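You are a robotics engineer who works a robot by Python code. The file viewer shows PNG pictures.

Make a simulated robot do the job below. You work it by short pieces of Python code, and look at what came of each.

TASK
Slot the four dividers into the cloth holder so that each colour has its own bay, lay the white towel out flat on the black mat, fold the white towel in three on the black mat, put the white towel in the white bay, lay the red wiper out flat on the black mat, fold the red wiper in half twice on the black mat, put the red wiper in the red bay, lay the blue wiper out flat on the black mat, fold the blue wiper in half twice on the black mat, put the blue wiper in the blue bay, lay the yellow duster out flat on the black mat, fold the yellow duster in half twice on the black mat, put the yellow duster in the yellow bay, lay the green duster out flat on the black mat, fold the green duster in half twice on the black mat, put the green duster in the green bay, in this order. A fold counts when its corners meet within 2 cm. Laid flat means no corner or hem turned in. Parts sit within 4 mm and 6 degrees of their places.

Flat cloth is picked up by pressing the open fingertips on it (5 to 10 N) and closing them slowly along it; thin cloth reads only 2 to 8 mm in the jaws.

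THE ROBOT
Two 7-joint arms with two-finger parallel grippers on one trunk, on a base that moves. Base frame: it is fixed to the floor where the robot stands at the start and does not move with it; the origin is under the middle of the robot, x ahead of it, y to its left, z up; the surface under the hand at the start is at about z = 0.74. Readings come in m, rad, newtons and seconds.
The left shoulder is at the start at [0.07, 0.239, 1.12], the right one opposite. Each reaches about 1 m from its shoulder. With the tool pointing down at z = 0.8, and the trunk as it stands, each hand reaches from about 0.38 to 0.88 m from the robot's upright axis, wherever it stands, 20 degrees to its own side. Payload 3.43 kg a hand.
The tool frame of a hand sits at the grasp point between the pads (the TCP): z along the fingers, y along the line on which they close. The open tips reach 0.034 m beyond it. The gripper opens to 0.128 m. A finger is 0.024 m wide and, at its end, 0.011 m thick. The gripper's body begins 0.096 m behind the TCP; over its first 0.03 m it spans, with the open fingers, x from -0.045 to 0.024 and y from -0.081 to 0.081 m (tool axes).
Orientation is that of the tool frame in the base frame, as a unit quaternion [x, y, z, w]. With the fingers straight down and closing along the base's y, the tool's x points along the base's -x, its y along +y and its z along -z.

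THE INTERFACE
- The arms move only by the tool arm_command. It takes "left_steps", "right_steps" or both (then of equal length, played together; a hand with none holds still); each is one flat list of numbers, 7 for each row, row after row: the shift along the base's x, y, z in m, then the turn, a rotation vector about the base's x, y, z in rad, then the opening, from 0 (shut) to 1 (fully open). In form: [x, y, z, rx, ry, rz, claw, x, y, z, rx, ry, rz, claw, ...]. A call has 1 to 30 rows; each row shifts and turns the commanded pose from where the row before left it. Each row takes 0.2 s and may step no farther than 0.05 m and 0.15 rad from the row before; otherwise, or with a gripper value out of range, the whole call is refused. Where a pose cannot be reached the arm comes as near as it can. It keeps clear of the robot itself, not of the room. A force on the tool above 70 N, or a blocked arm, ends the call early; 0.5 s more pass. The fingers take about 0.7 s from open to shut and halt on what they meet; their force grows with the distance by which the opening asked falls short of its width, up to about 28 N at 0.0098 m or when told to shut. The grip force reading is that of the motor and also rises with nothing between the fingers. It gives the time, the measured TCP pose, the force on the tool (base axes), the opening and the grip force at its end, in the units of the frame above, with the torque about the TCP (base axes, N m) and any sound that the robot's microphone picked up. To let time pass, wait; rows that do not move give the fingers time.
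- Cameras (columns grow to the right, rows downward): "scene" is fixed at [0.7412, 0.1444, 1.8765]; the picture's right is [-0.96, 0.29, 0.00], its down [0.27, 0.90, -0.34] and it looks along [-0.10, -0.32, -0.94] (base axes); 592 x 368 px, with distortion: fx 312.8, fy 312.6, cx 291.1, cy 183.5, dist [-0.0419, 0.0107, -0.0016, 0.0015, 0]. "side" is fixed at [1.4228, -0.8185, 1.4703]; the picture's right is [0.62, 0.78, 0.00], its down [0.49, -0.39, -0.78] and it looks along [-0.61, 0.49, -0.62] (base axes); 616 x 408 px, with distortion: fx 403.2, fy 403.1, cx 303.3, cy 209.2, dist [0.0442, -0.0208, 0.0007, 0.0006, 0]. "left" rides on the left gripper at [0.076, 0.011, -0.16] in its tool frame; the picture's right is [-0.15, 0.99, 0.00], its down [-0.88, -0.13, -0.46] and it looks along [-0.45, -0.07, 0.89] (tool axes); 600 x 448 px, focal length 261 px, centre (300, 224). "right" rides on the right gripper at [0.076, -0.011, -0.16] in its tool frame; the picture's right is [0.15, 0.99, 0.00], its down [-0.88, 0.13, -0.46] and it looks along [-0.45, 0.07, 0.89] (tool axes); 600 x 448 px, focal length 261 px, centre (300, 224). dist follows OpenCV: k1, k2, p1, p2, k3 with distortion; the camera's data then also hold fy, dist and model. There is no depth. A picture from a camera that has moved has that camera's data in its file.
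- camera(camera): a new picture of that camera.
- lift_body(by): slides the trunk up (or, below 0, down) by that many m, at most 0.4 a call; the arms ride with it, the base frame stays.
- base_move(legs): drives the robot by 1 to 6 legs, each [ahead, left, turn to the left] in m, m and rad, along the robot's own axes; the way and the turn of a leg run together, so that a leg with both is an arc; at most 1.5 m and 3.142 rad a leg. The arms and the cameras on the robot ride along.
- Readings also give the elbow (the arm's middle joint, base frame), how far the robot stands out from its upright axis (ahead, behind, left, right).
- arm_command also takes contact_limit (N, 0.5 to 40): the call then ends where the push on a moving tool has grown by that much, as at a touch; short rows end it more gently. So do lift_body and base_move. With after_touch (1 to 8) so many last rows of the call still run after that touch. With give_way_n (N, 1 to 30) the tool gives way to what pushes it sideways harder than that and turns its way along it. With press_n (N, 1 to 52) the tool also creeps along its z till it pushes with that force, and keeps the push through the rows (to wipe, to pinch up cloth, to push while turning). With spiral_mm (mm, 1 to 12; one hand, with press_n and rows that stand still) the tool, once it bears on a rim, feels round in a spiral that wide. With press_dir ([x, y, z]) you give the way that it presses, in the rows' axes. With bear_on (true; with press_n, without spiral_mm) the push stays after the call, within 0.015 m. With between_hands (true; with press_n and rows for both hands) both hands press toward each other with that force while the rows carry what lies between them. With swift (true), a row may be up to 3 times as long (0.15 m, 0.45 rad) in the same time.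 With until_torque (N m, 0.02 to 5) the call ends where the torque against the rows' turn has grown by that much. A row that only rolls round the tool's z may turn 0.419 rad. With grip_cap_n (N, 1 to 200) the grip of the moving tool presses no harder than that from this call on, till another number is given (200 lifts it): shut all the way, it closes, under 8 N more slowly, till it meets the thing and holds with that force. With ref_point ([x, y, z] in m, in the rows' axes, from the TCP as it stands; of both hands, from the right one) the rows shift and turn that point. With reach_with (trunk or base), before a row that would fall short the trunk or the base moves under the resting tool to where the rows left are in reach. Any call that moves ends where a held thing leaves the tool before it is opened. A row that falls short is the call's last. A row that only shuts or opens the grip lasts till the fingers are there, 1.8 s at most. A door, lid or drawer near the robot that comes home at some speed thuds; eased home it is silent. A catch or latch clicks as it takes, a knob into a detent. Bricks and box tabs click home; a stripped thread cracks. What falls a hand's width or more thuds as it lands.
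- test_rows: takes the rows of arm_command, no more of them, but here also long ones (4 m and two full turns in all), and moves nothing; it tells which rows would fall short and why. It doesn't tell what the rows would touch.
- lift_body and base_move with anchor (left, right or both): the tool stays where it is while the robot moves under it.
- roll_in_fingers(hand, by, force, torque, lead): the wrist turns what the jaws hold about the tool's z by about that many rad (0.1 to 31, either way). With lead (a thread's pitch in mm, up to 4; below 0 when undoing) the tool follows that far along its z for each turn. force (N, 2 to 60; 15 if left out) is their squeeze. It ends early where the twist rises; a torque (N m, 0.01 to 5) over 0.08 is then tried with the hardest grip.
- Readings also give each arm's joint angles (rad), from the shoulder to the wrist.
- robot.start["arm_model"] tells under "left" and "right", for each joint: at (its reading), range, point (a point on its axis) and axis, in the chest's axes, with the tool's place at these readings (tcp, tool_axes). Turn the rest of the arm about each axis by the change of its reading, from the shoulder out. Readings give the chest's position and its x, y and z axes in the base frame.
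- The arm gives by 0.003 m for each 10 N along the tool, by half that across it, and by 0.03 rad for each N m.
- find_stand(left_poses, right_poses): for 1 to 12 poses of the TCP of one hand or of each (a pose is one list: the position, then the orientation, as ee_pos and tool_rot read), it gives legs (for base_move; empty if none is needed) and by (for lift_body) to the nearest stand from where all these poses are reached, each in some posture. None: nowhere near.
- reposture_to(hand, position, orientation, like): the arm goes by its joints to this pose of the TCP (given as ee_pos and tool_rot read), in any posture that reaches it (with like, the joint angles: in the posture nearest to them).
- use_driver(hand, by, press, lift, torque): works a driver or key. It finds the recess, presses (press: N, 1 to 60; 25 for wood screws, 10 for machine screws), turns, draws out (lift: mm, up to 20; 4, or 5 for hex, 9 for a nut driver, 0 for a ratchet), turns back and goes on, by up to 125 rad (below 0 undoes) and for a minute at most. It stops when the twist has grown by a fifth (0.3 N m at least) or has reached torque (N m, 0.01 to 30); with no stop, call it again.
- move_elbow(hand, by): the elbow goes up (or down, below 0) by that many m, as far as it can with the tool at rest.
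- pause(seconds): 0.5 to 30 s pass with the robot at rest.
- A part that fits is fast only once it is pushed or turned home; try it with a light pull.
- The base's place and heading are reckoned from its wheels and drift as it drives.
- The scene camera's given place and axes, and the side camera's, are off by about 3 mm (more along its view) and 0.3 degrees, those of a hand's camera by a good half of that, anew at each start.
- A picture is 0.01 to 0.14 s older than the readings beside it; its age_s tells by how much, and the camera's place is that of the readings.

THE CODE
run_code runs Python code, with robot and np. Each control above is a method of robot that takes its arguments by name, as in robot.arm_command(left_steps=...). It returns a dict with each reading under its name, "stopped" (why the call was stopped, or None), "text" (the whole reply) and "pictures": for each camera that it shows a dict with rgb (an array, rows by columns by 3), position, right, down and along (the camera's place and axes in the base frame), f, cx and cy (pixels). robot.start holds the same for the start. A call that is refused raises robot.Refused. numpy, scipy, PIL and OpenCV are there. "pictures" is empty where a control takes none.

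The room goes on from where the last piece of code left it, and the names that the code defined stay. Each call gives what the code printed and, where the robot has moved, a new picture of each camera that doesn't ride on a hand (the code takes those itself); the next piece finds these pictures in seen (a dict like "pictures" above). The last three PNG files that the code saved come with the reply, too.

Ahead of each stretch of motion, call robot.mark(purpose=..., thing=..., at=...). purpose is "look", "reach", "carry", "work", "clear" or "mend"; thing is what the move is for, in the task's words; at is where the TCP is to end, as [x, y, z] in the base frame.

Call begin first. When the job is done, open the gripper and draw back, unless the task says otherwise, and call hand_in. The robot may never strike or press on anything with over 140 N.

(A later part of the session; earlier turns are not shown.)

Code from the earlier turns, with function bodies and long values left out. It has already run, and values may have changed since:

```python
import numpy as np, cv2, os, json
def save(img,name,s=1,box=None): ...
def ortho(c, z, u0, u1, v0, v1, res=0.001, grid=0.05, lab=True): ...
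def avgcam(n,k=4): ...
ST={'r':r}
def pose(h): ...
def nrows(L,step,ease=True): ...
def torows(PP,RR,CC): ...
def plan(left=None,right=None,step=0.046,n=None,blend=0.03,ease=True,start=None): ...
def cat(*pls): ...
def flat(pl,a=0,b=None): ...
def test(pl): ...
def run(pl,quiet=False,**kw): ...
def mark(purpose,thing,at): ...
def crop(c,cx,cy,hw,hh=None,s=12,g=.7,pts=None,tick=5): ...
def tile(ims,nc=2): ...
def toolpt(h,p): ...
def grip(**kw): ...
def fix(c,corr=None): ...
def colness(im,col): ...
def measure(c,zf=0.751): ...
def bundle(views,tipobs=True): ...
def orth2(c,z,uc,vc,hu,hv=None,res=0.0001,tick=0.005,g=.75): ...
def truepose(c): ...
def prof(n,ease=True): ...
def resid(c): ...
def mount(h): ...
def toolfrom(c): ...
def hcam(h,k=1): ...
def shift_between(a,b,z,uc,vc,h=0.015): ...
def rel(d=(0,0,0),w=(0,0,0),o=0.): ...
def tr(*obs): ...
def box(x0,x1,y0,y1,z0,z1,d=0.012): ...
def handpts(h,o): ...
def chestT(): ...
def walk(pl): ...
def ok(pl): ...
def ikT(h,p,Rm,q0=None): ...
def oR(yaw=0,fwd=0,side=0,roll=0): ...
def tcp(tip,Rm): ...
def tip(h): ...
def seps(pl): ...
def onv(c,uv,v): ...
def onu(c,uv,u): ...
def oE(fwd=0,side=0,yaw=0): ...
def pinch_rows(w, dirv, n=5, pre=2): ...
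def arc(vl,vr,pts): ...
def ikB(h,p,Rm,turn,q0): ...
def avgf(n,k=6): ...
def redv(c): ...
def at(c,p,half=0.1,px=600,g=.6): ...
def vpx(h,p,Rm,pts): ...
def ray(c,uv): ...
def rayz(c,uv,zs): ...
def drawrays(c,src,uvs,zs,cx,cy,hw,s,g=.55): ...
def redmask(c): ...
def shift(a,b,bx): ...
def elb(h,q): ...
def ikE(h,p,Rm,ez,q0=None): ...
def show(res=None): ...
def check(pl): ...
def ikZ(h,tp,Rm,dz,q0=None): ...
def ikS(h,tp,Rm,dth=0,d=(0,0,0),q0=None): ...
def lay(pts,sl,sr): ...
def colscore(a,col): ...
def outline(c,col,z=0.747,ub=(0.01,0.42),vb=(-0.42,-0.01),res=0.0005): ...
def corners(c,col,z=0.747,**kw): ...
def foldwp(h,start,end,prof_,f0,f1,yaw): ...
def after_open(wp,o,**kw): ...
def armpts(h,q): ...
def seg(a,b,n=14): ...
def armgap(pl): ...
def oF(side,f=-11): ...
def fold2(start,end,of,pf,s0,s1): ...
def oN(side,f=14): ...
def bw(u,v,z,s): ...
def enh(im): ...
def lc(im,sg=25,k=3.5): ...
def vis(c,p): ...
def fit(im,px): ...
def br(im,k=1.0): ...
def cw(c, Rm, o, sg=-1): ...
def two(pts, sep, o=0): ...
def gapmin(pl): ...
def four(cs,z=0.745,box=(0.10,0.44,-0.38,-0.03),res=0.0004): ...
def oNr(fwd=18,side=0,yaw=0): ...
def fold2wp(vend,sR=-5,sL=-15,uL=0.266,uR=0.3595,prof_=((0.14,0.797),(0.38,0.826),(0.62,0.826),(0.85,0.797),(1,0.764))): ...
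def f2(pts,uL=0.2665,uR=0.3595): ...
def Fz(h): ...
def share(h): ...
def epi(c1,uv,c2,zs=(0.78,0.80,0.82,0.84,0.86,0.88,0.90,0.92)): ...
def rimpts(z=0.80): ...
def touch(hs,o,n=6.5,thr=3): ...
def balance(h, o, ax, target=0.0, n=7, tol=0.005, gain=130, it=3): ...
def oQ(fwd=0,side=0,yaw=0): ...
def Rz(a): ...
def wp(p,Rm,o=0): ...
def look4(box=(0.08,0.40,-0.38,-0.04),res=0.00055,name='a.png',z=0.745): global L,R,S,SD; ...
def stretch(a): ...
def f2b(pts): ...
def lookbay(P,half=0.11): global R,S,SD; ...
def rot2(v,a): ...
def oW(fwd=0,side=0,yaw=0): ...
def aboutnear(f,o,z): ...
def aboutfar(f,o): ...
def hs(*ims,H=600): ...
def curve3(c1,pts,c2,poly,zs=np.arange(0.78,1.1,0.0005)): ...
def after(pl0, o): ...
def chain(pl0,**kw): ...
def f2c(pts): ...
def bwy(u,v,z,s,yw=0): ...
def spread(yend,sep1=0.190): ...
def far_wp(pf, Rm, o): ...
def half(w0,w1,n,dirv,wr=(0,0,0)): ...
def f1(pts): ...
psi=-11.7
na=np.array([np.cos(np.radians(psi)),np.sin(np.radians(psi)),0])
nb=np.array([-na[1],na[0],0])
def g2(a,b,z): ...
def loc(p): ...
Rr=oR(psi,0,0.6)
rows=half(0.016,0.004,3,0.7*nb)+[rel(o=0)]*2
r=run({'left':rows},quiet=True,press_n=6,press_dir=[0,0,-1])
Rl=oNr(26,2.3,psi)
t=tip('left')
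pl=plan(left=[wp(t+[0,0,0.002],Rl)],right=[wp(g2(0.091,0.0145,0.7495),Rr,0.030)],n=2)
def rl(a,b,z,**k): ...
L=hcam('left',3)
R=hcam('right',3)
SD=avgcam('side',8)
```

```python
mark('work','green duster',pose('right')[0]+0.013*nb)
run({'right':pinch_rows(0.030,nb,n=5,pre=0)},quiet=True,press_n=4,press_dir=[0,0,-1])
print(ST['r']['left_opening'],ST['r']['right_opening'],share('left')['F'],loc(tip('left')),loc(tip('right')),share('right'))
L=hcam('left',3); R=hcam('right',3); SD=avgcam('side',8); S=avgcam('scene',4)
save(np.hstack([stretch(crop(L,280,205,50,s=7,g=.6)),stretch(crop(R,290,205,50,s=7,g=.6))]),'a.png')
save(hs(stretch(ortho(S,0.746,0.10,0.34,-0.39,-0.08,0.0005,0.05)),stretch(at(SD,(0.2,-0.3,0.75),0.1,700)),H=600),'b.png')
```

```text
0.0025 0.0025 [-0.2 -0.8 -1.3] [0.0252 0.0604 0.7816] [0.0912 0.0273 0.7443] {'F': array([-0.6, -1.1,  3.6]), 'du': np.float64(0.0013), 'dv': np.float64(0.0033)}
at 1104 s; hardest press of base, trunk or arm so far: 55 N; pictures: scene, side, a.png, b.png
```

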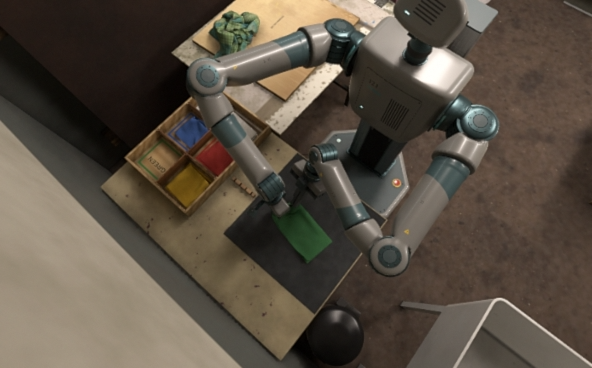

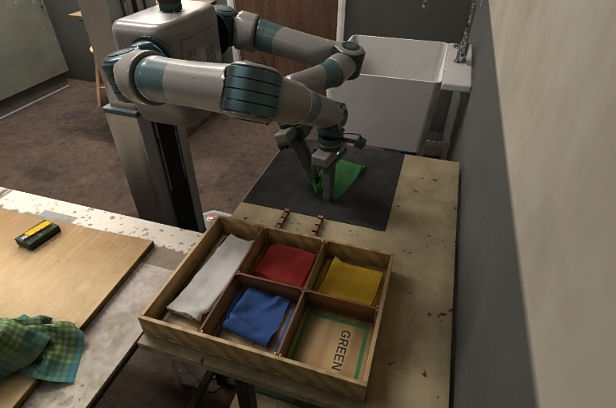

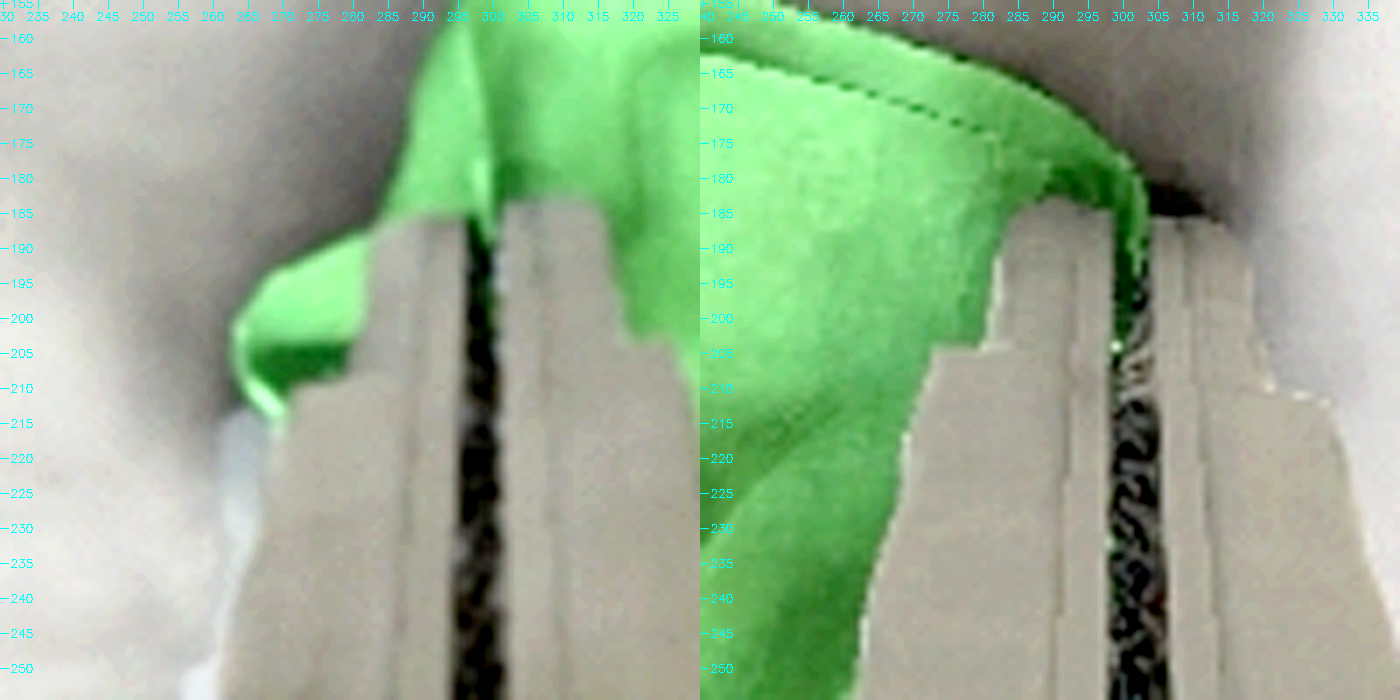

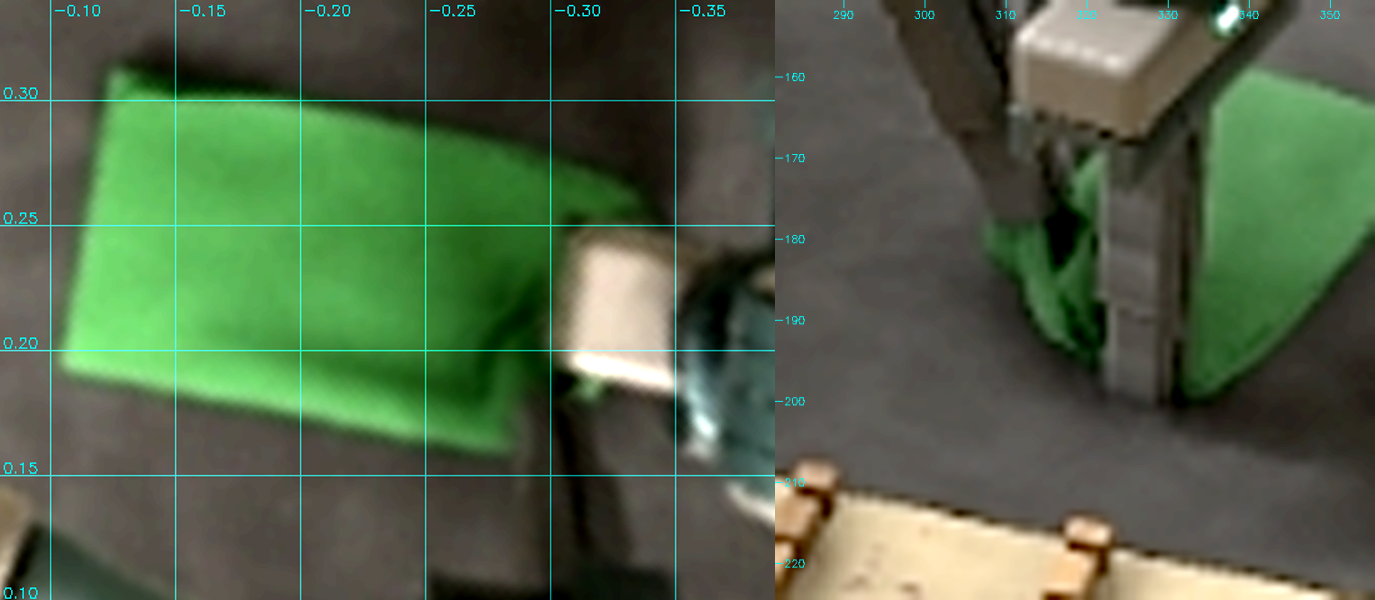

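```python
def f2g(pts):
    wl=[];wr=[]
    for aL,bL,zL,fl,sl_,aR,bR,zR,sr_ in pts:
        wl.append(wp(g2(aL,bL,zL),oNr(fl,sl_,psi))); wr.append(wp(g2(aR,bR,zR),oR(psi,-1,sr_)))
    return wl,wr
PA=[(0.022,0.064,0.783,26,2,0.092,0.040,0.768,0),(0.019,0.092,0.797,26,-4,0.091,0.082,0.792,-6),(0.018,0.140,0.800,25,-13,0.091,0.137,0.797,-15)]
PB=[(0.017,0.180,0.790,24,-14,0.090,0.179,0.787,-16),(0.017,0.210,0.775,24,-14,0.090,0.210,0.772,-15),(0.017,0.225,0.767,24,-14,0.090,0.226,0.7635,-15)]
wl,wr=f2g(PA+PB); pl=plan(left=wl,right=wr,step=0.018,blend=0.02); gm=gapmin(pl); ag=armgap(pl); print(gm,ag,seps(pl)); good=ok(pl)
wl,wr=f2g(PA); pl=plan(left=wl,right=wr,step=0.018,blend=0.02)
if good and gm>0.028 and ag.min()>0.134:
    mark('work','green duster',wr[-1][0])
    r=run(pl,quiet=True); print(r['stopped'],r['left_opening'],r['right_opening'],share('left')['F'],share('right')['F'])
    look4(box=(0.12,0.34,-0.33,-0.07),res=0.0004,name='b.png'); SD=avgcam('side',8)
    save(hs(crop(L,290,180,90,s=4,tick=20),crop(R,320,190,90,s=4,tick=20),at(SD,(0.22,-0.2,0.76),0.1,700),H=600),'a.png')
```

```text
0.03205093815140031 [0.139 0.144 0.149 0.151 0.151 0.15  0.148 0.147 0.145 0.143 0.142 0.141 0.141 0.141 0.141 0.141] [0.083 0.083 0.083 0.082 0.08  0.079 0.078 0.077 0.076 0.075 0.075 0.074 0.073 0.073 0.073 0.073]
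hands apart (0.032, 11) max u {'left': 0.225, 'right': 0.397} body z {'left': 0.852, 'right': 0.867} finger z {'left': 0.759, 'right': 0.744}
 | left elbow z>=1.03 margin (0.16, 4) q [ 1.32  0.82 -1.6   2.33  0.94 -1.2   1.35] | right elbow z>=1.15 margin (0.2, 2) q [ 1.71 -0.2  -2.06  1.17 -1.23  1.42  1.47]
rows 15 | every row is in reach
None 0.0024 0.0026 [0.6 0.4 0.2] [ 0.6 -0.4  0. ]
at 1108 s; hardest press of base, trunk or arm so far: 55 N; pictures: scene, side, b.png, a.png
```

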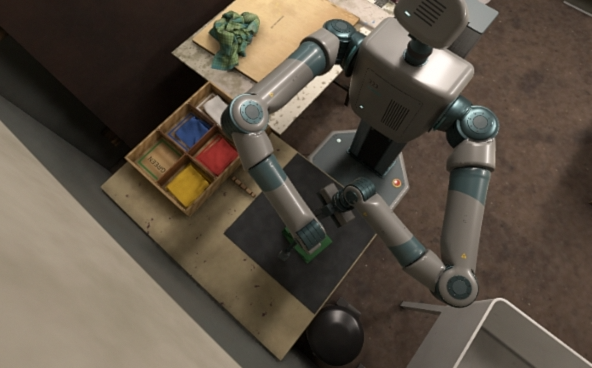

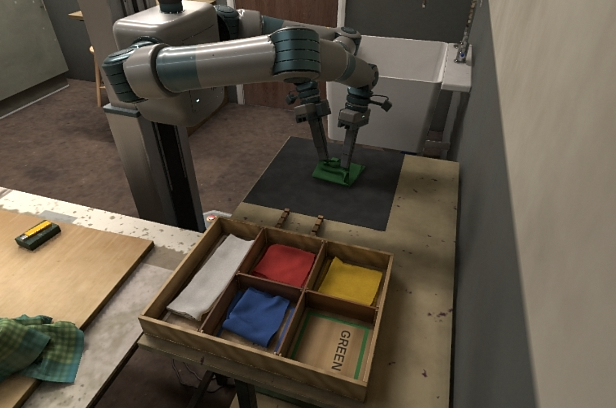

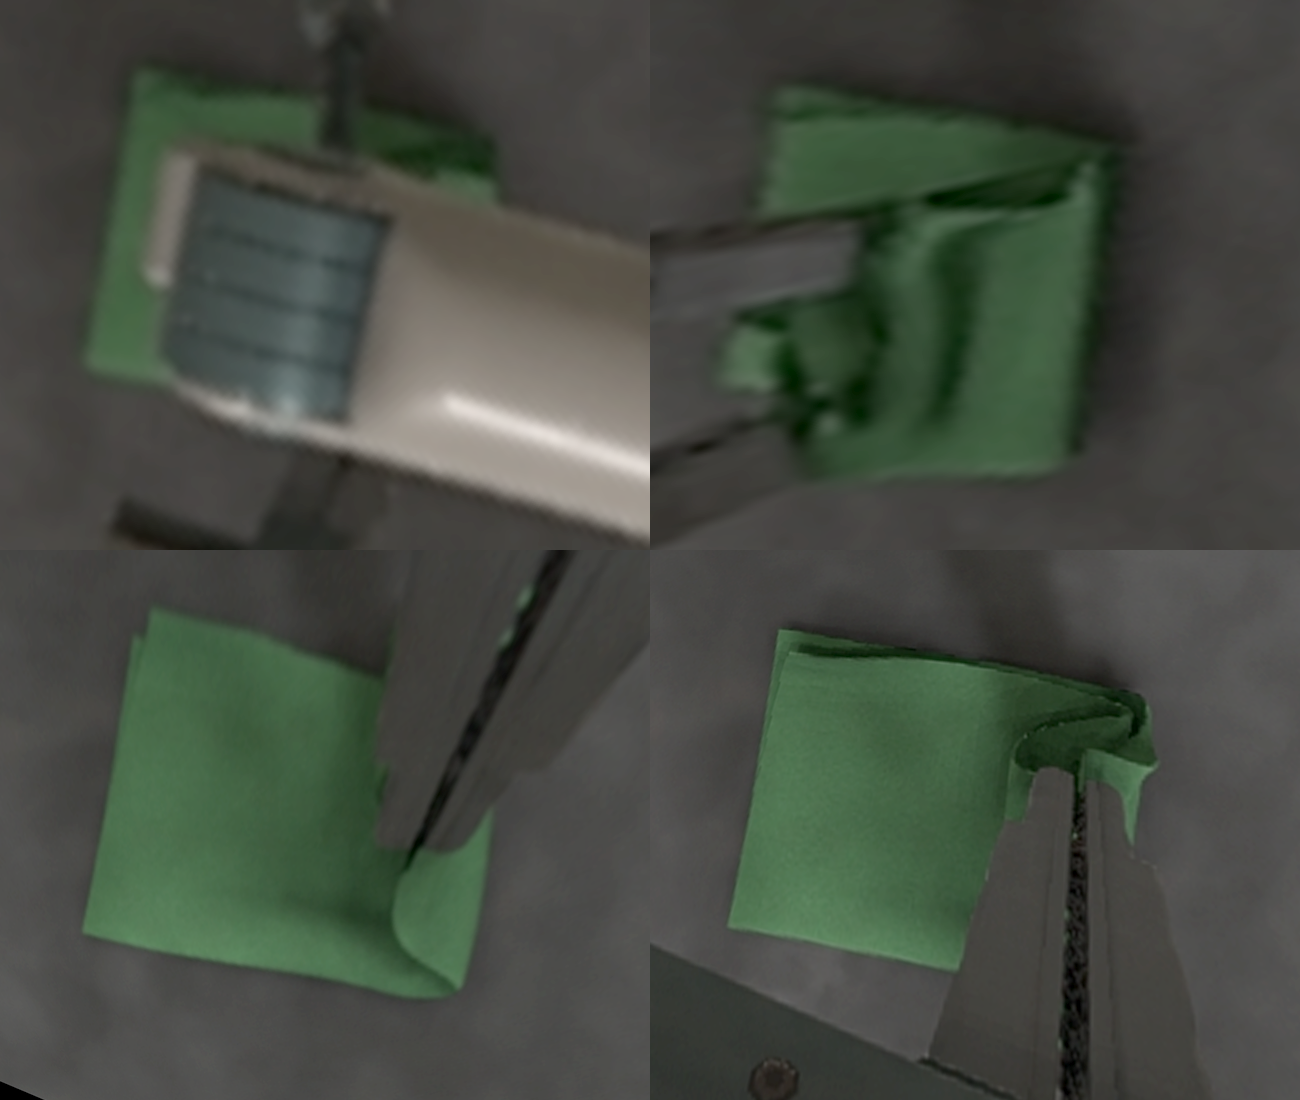

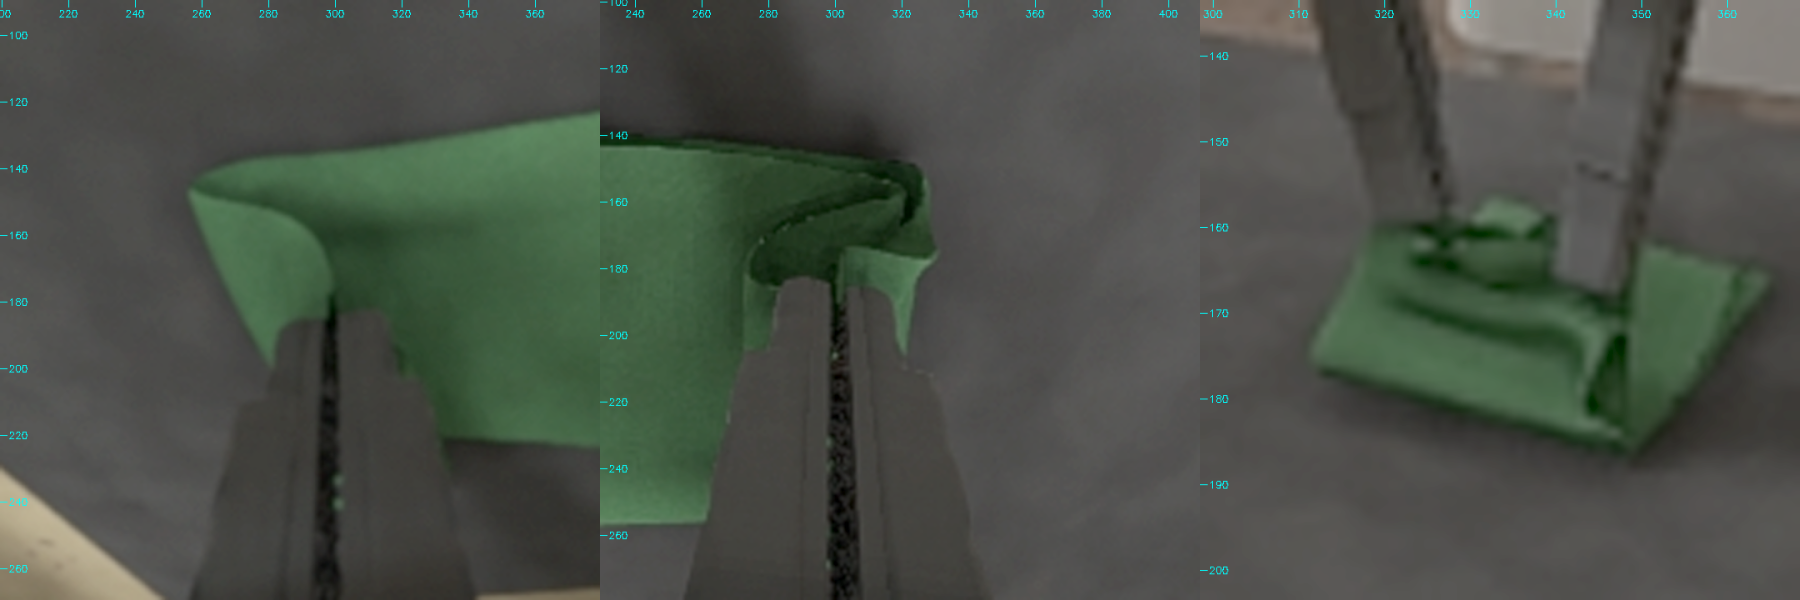

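```python
wl,wr=f2g(PB[:2]); pl=plan(left=wl,right=wr,step=0.014,blend=0.02); print(armgap(pl).min(),gapmin(pl))
if ok(pl):
    mark('work','green duster',wr[-1][0])
    r=run(pl,quiet=True); print(r['stopped'],r['left_opening'],r['right_opening'],share('left')['F'],share('right')['F'],loc(tip('left')),loc(tip('right')))
    look4(box=(0.13,0.33,-0.28,-0.08),res=0.00033,name='b.png'); SD=avgcam('side',8)
    save(hs(crop(L,270,180,90,s=4,tick=20),crop(R,330,190,90,s=4,tick=20),at(SD,(0.23,-0.18,0.76),0.1,700),H=600),'a.png')
```

```text
0.141 0.03248265183883417
hands apart (0.032, 8) max u {'left': 0.222, 'right': 0.394} body z {'left': 0.86, 'right': 0.876} finger z {'left': 0.767, 'right': 0.768}
 | left elbow z>=1.03 margin (0.16, 4) q [ 1.33  0.77 -1.59  2.34  0.95 -1.24  1.39] | right elbow z>=1.16 margin (0.25, 2) q [ 1.73 -0.15 -2.05  1.25 -1.24  1.42  1.49]
rows 8 | every row is in reach
None 0.0024 0.0026 [-0.1 -0.3 -0.4] [ 0.7 -0.4 -0.3] [0.017  0.2083 0.7747] [0.0902 0.2107 0.7716]
at 1110 s; hardest press of base, trunk or arm so far: 55 N; pictures: scene, side, b.png, a.png
```

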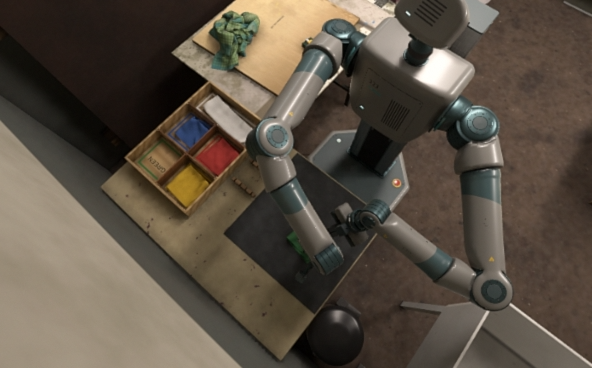

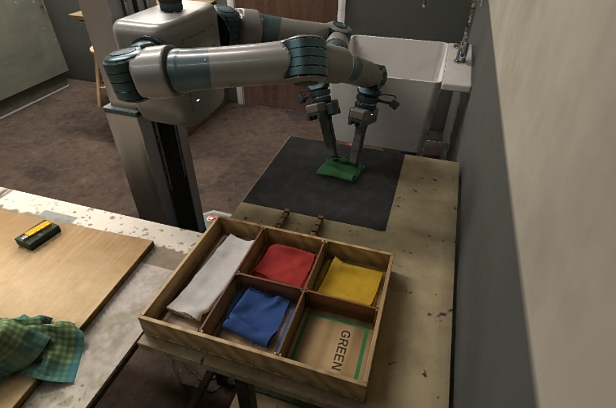

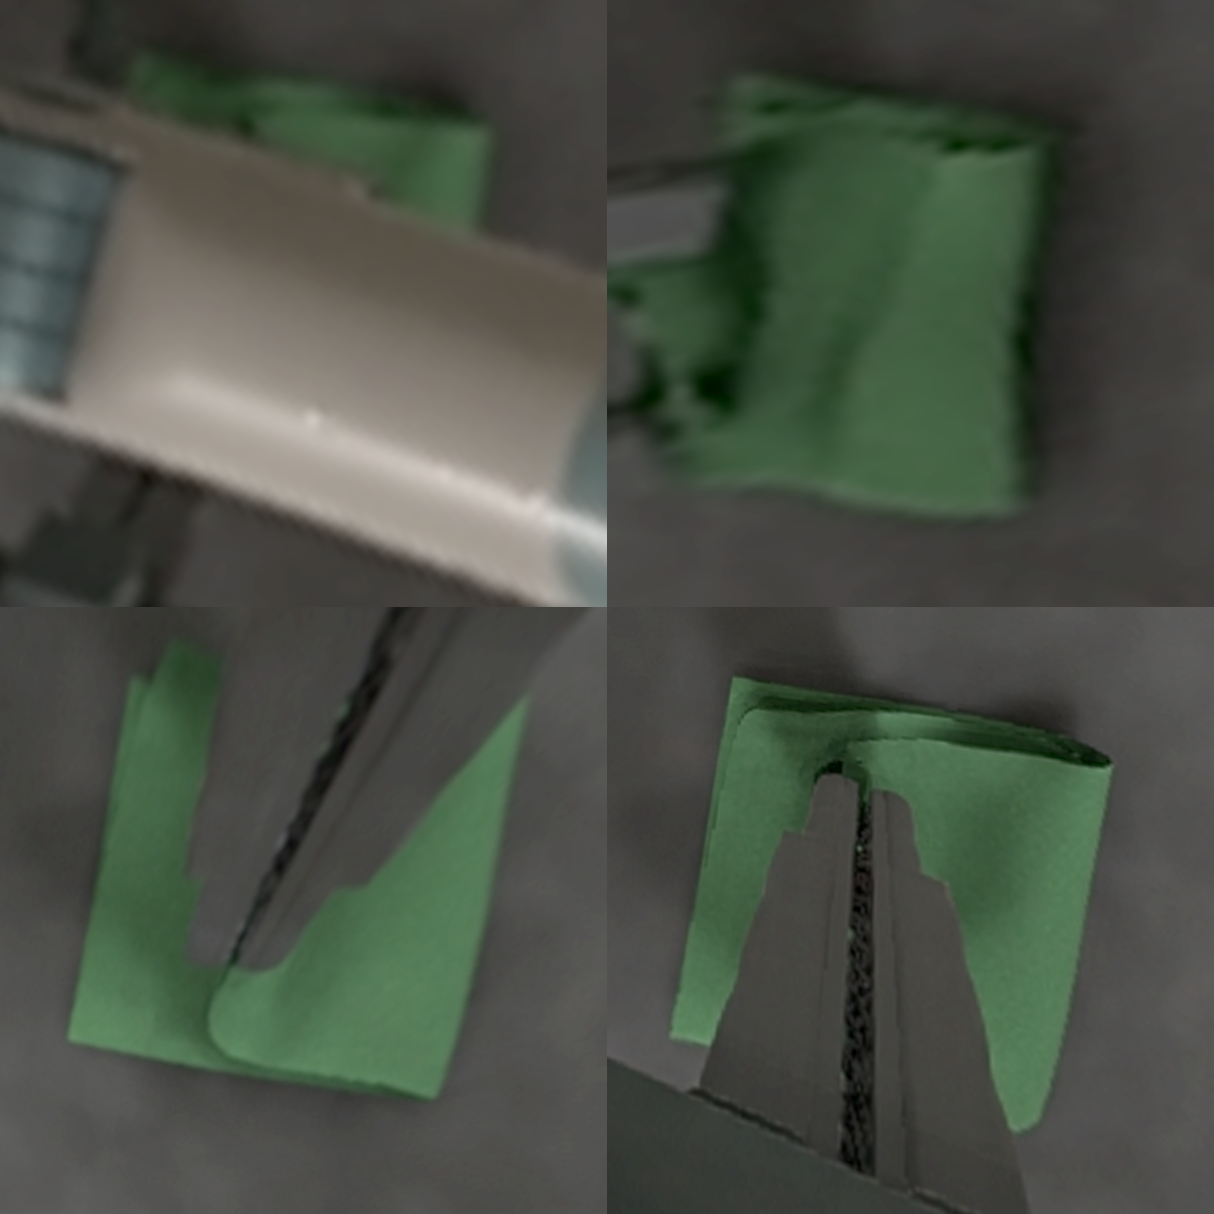

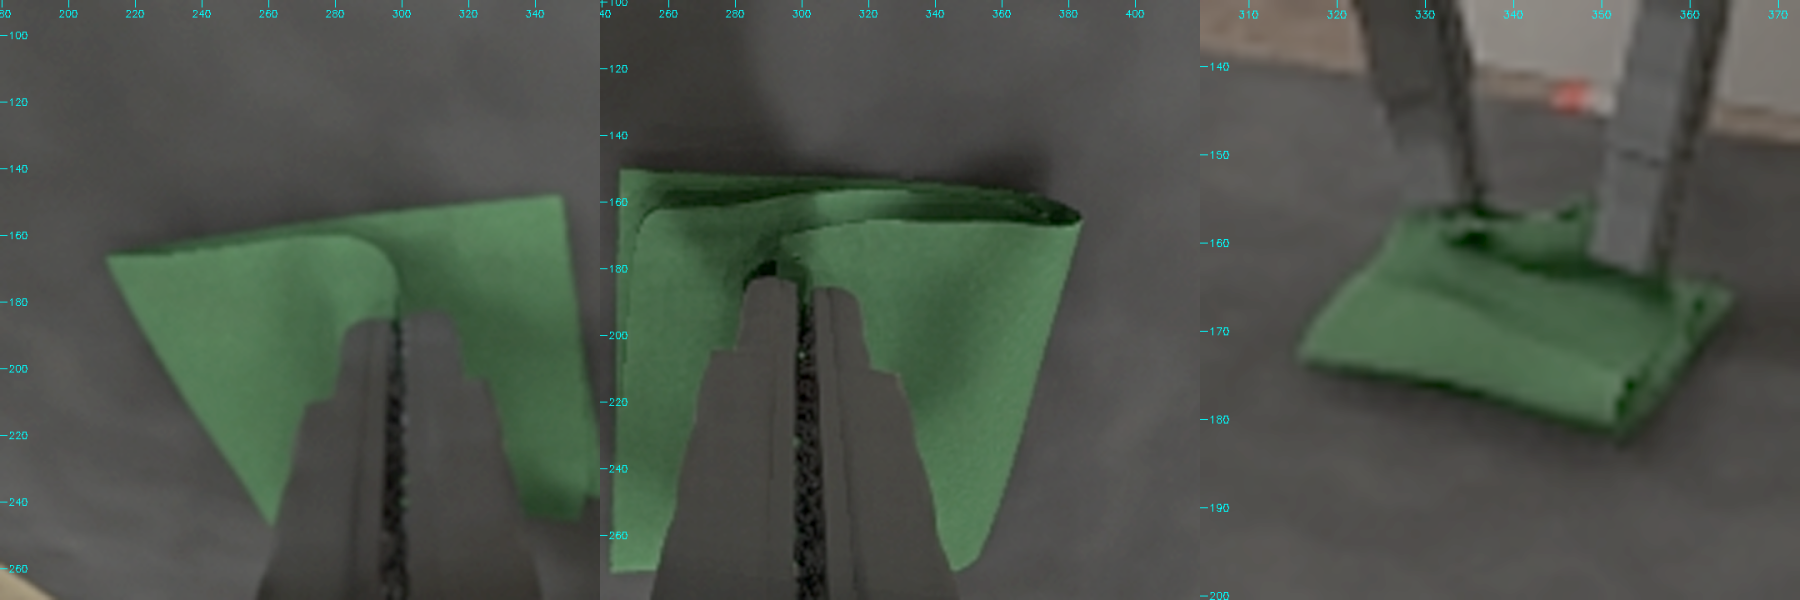

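```python
wl,wr=f2g([(0.022,0.222,0.767,23,-14,0.099,0.2275,0.7635,-15)])
p0=plan(left=wl,right=wr,n=3)
mark('work','green duster',wr[-1][0]); run(p0,quiet=True); print(share('left')['F'],share('right')['F'])
op={'left':[rl(0,0.004,0.001,o=0.011),rl(0,0.007,0.002,o=0.024),rel(o=0.024)],'right':[rl(0,0.004,0.002,o=0.012),rl(0,0.007,0.002,o=0.025),rel(o=0.025)]}
print(gapmin(op))
mark('clear','green duster',pose('right')[0]+0.011*nb)
r=run(op,quiet=True); print(loc(tip('left')),loc(tip('right')))
look4(box=(0.13,0.33,-0.28,-0.08),res=0.00033,name='b.png',z=0.748); SD=avgcam('side',8)
save(hs(stretch(crop(L,290,190,60,s=6,tick=10)),stretch(crop(R,310,190,60,s=6,tick=10)),at(SD,(0.23,-0.18,0.76),0.1,700),H=600),'a.png')
```

```text
[ 0.7 -0.8 -0.2] [-0.4 -0.1 -0.3]
0.03202511312675687
[0.022  0.2341 0.7693] [0.0987 0.2369 0.7685]
at 1112 s; hardest press of base, trunk or arm so far: 55 N; pictures: scene, side, b.png, a.png
```

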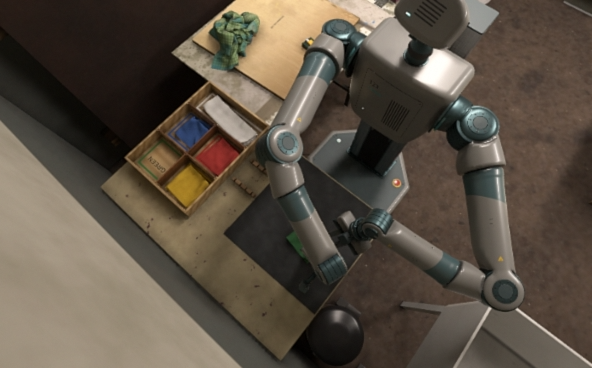

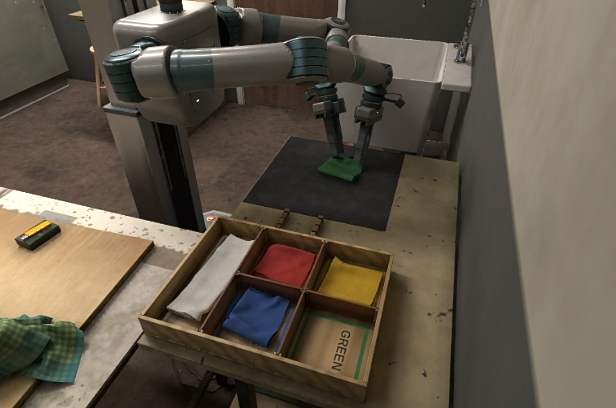

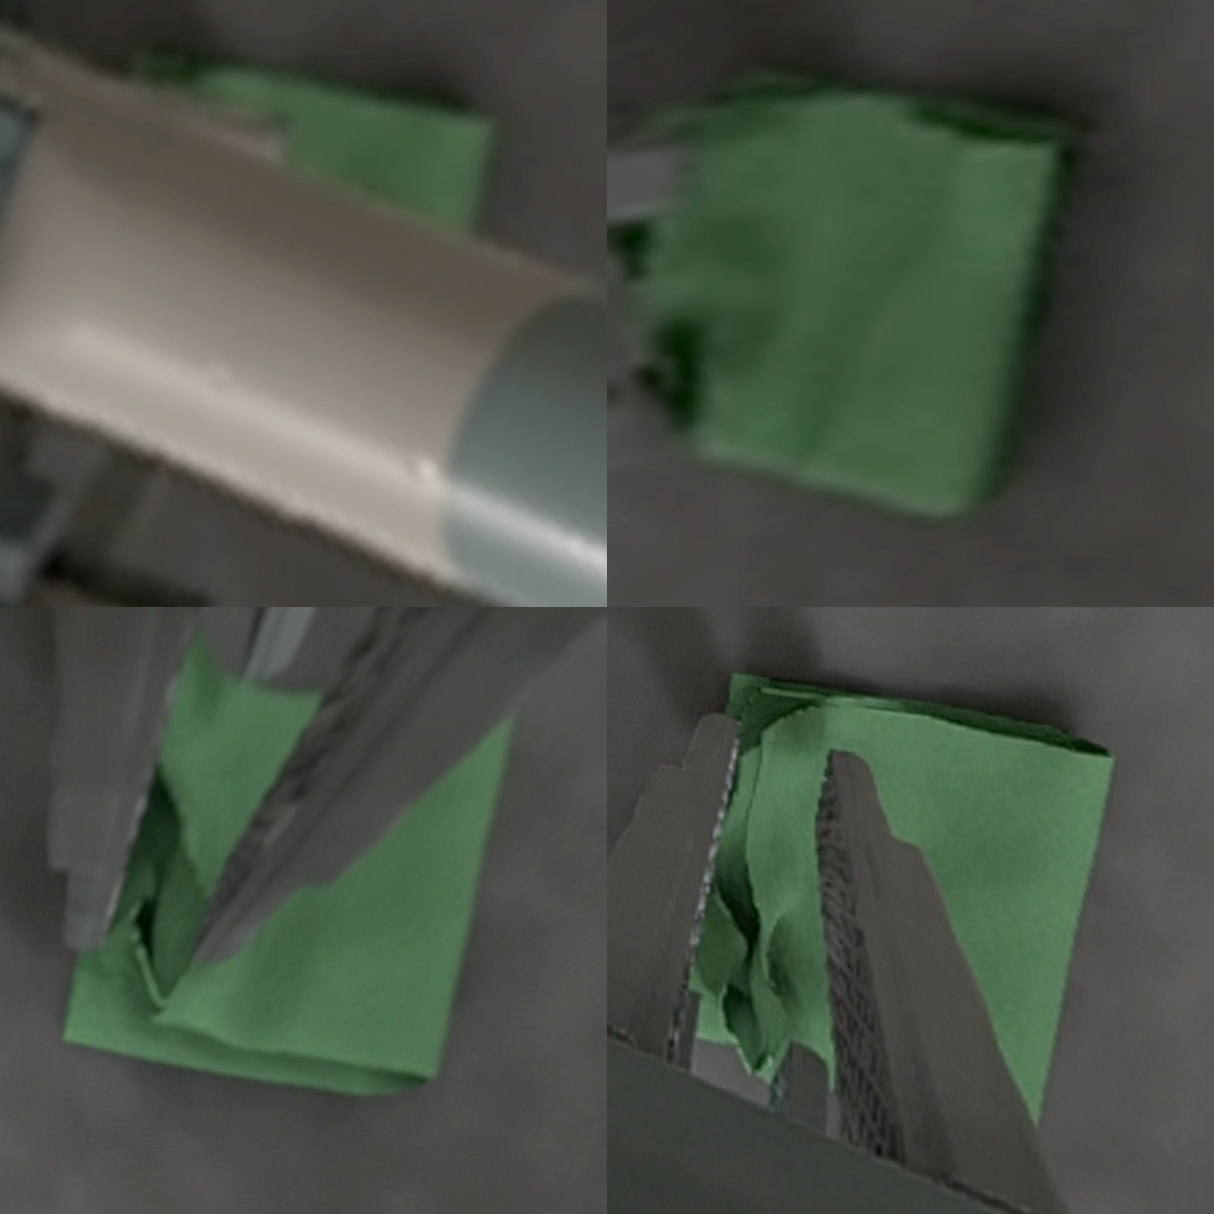

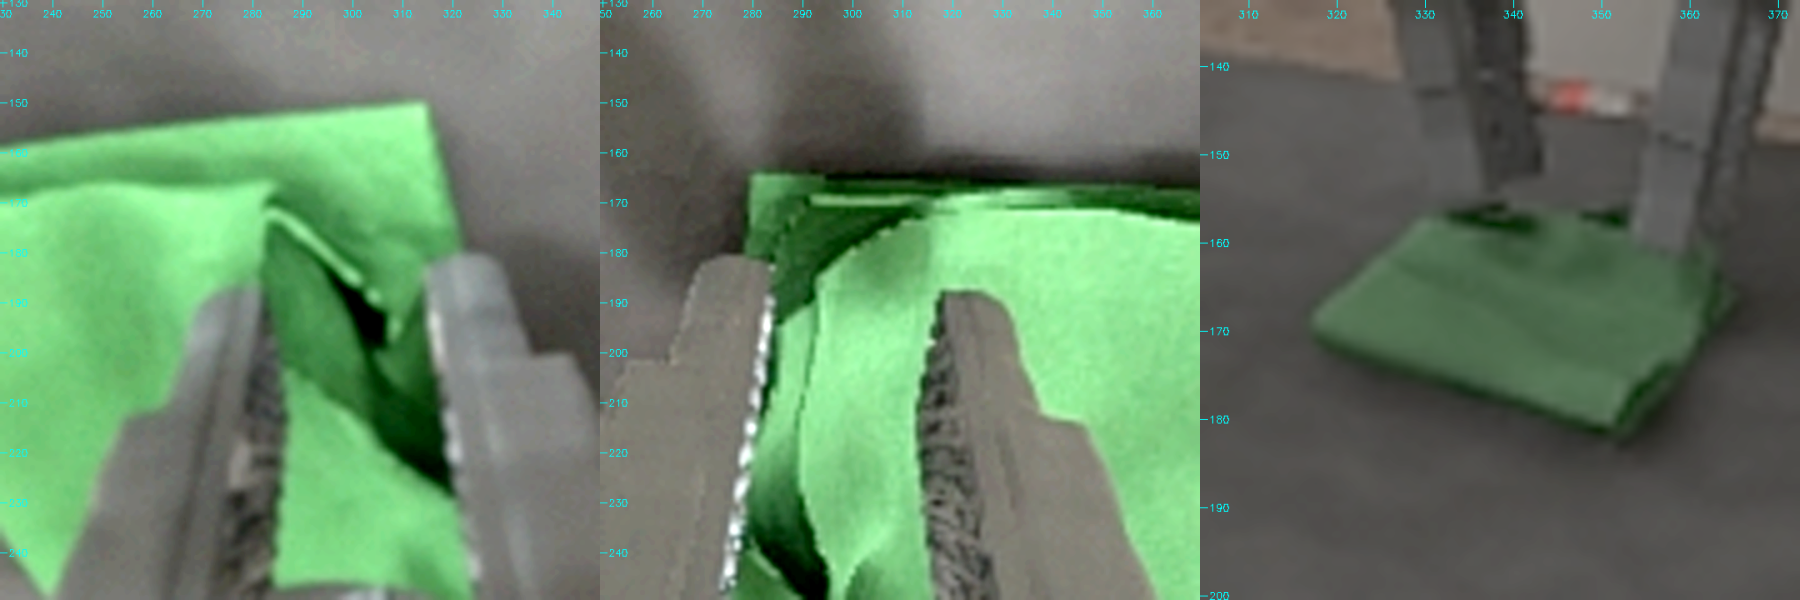

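```python
wl=[wp(g2(0.019,b,z),oNr(23,s,psi),0.024) for b,z,s in [(0.2365,0.762,-8),(0.246,0.759,-3),(0.252,0.757,-1)]]
wr=[wp(g2(0.0995,b,z),oR(psi,-0.5,s),0.025) for b,z,s in [(0.240,0.758,-8),(0.251,0.7545,-3),(0.257,0.7525,-1)]]
pl=plan(left=wl,right=wr,n=5,blend=0.004); print(ok(pl),gapmin(pl),armgap(pl).min())
mark('work','green duster',wr[-1][0])
r=run(pl,quiet=True); print(r['stopped'],share('left')['F'],share('right')['F'])
look4(box=(0.13,0.33,-0.28,-0.08),res=0.00033,name='b.png',z=0.748); SD=avgcam('side',8)
save(hs(stretch(crop(L,280,190,60,s=6,tick=10)),stretch(crop(R,320,190,60,s=6,tick=10)),at(SD,(0.23,-0.18,0.76),0.1,700),H=600),'a.png')
```

```text
hands apart (0.034, 0) max u {'left': 0.235, 'right': 0.409} body z {'left': 0.856, 'right': 0.872} finger z {'left': 0.752, 'right': 0.752}
 | left elbow z>=1.03 margin (0.18, 4) q [ 1.37  0.72 -1.67  2.33  0.91 -1.44  1.46] | right elbow z>=1.14 margin (0.18, 2) q [ 1.69 -0.1  -2.01  1.28 -1.3   1.19  1.5 ]
rows 5 | every row is in reach
True 0.03395782483870568 0.142
None [ 0.   0.6 -1. ] [ 0.5 -0.9 -1. ]
at 1113 s; hardest press of base, trunk or arm so far: 55 N; pictures: scene, side, b.png, a.png
```

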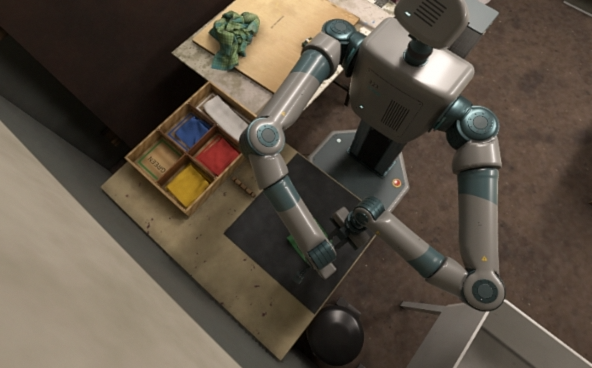

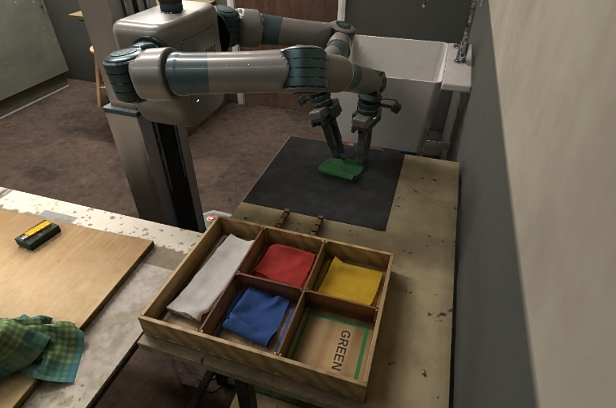

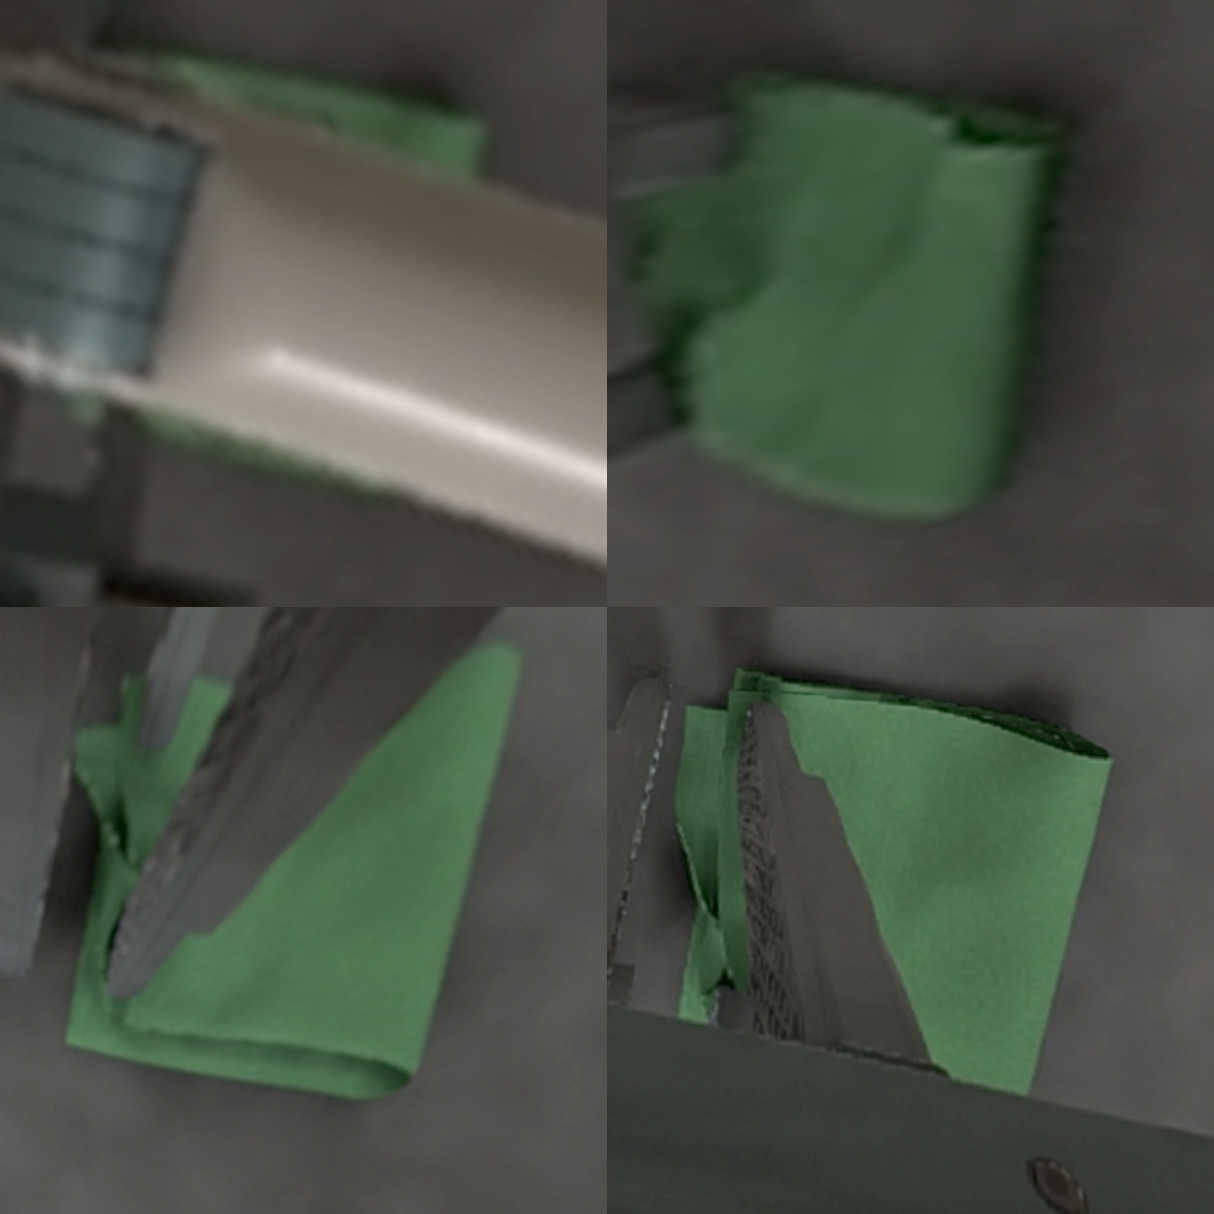

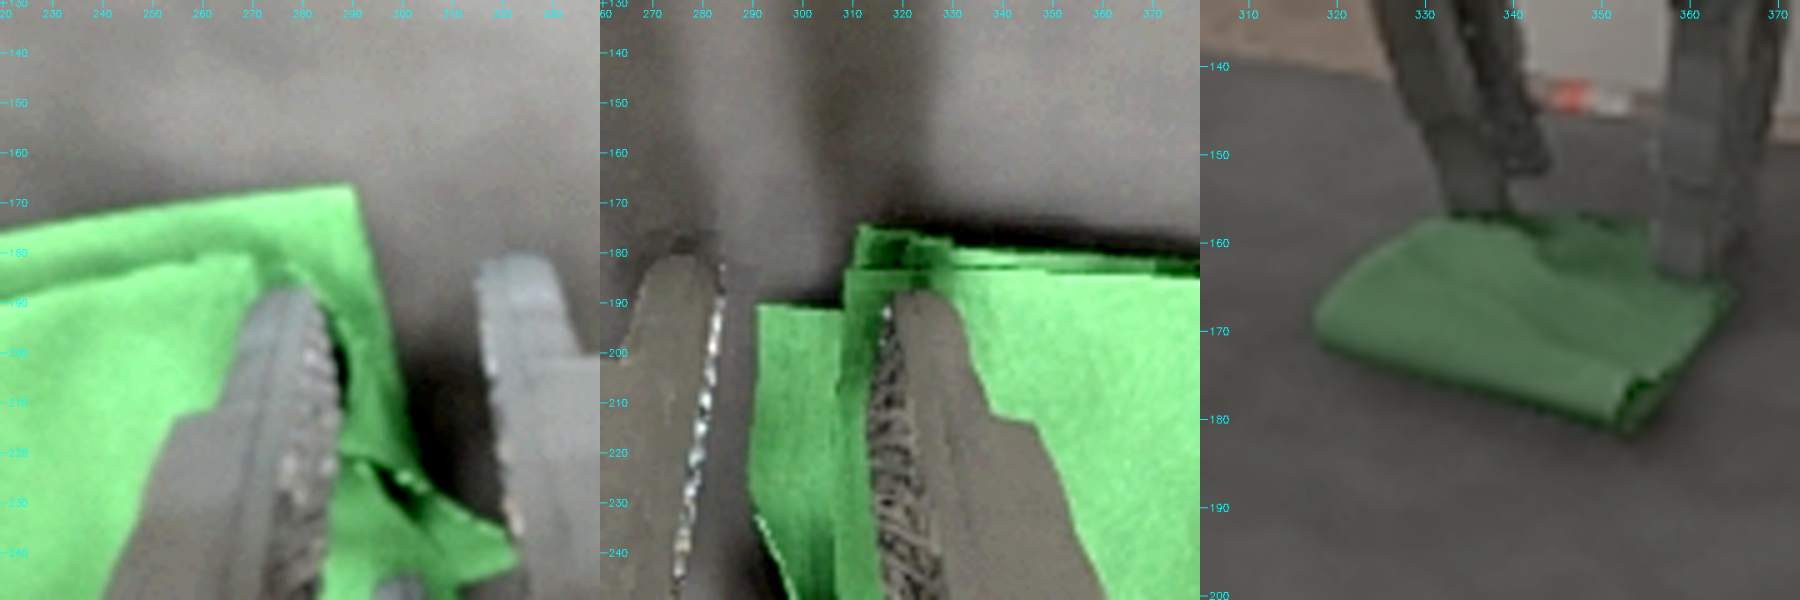

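```python
mark('work','green duster',pose('left')[0]+[0,0,-0.005])
run({'left':[rel(o=0.024),rl(0,0.001,0,o=0.024),rl(0,0.001,0,o=0.024),rel(o=0.024)]},quiet=True,press_n=4,press_dir=[0,0,-1]); print(share('left'),loc(tip('left')))
t=tip('left')
wl=[wp(t+[0,0,0.022],oNr(23,-2,psi),0.024),wp(g2(0.0,0.30,0.80),oNr(20,-6,psi),0.024)]
wr=[wp(g2(0.0995,0.262,0.7585),oR(psi,0,-10),0.025)]
pl=plan(left=wl,right=wr,n=5,blend=0.01); print(ok(pl),gapmin(pl),armgap(pl).min())
mark('clear','green duster',wl[-1][0])
r=run(pl,quiet=True); print(r['stopped'],loc(tip('right')))
look4(box=(0.13,0.33,-0.28,-0.08),res=0.00033,name='b.png',z=0.748); SD=avgcam('side',8)
save(hs(stretch(crop(L,225,215,70,s=5,tick=10)),stretch(crop(R,320,215,70,s=5,tick=10)),at(SD,(0.23,-0.18,0.76),0.1,700),H=600),'a.png')
```

```text
{'F': array([ 0.1, -0.2,  0.8]), 'du': np.float64(-0.0133), 'dv': np.float64(-0.0516)} [0.019  0.2542 0.7532]
hands apart (0.045, 0) max u {'left': 0.229, 'right': 0.406} body z {'left': 0.86, 'right': 0.872} finger z {'left': 0.748, 'right': 0.752}
 | left elbow z>=1.03 margin (0.15, 4) q [ 1.44  0.92 -1.6   2.36  1.12 -1.33  1.27] | right elbow z>=1.14 margin (0.18, 2) q [ 1.69 -0.23 -2.04  1.11 -1.25  1.36  1.44]
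rows 5 | every row is in reach
True 0.044975466350414856 0.145
None [0.1007 0.2622 0.7587]
at 1116 s; hardest press of base, trunk or arm so far: 55 N; pictures: scene, side, b.png, a.png
```

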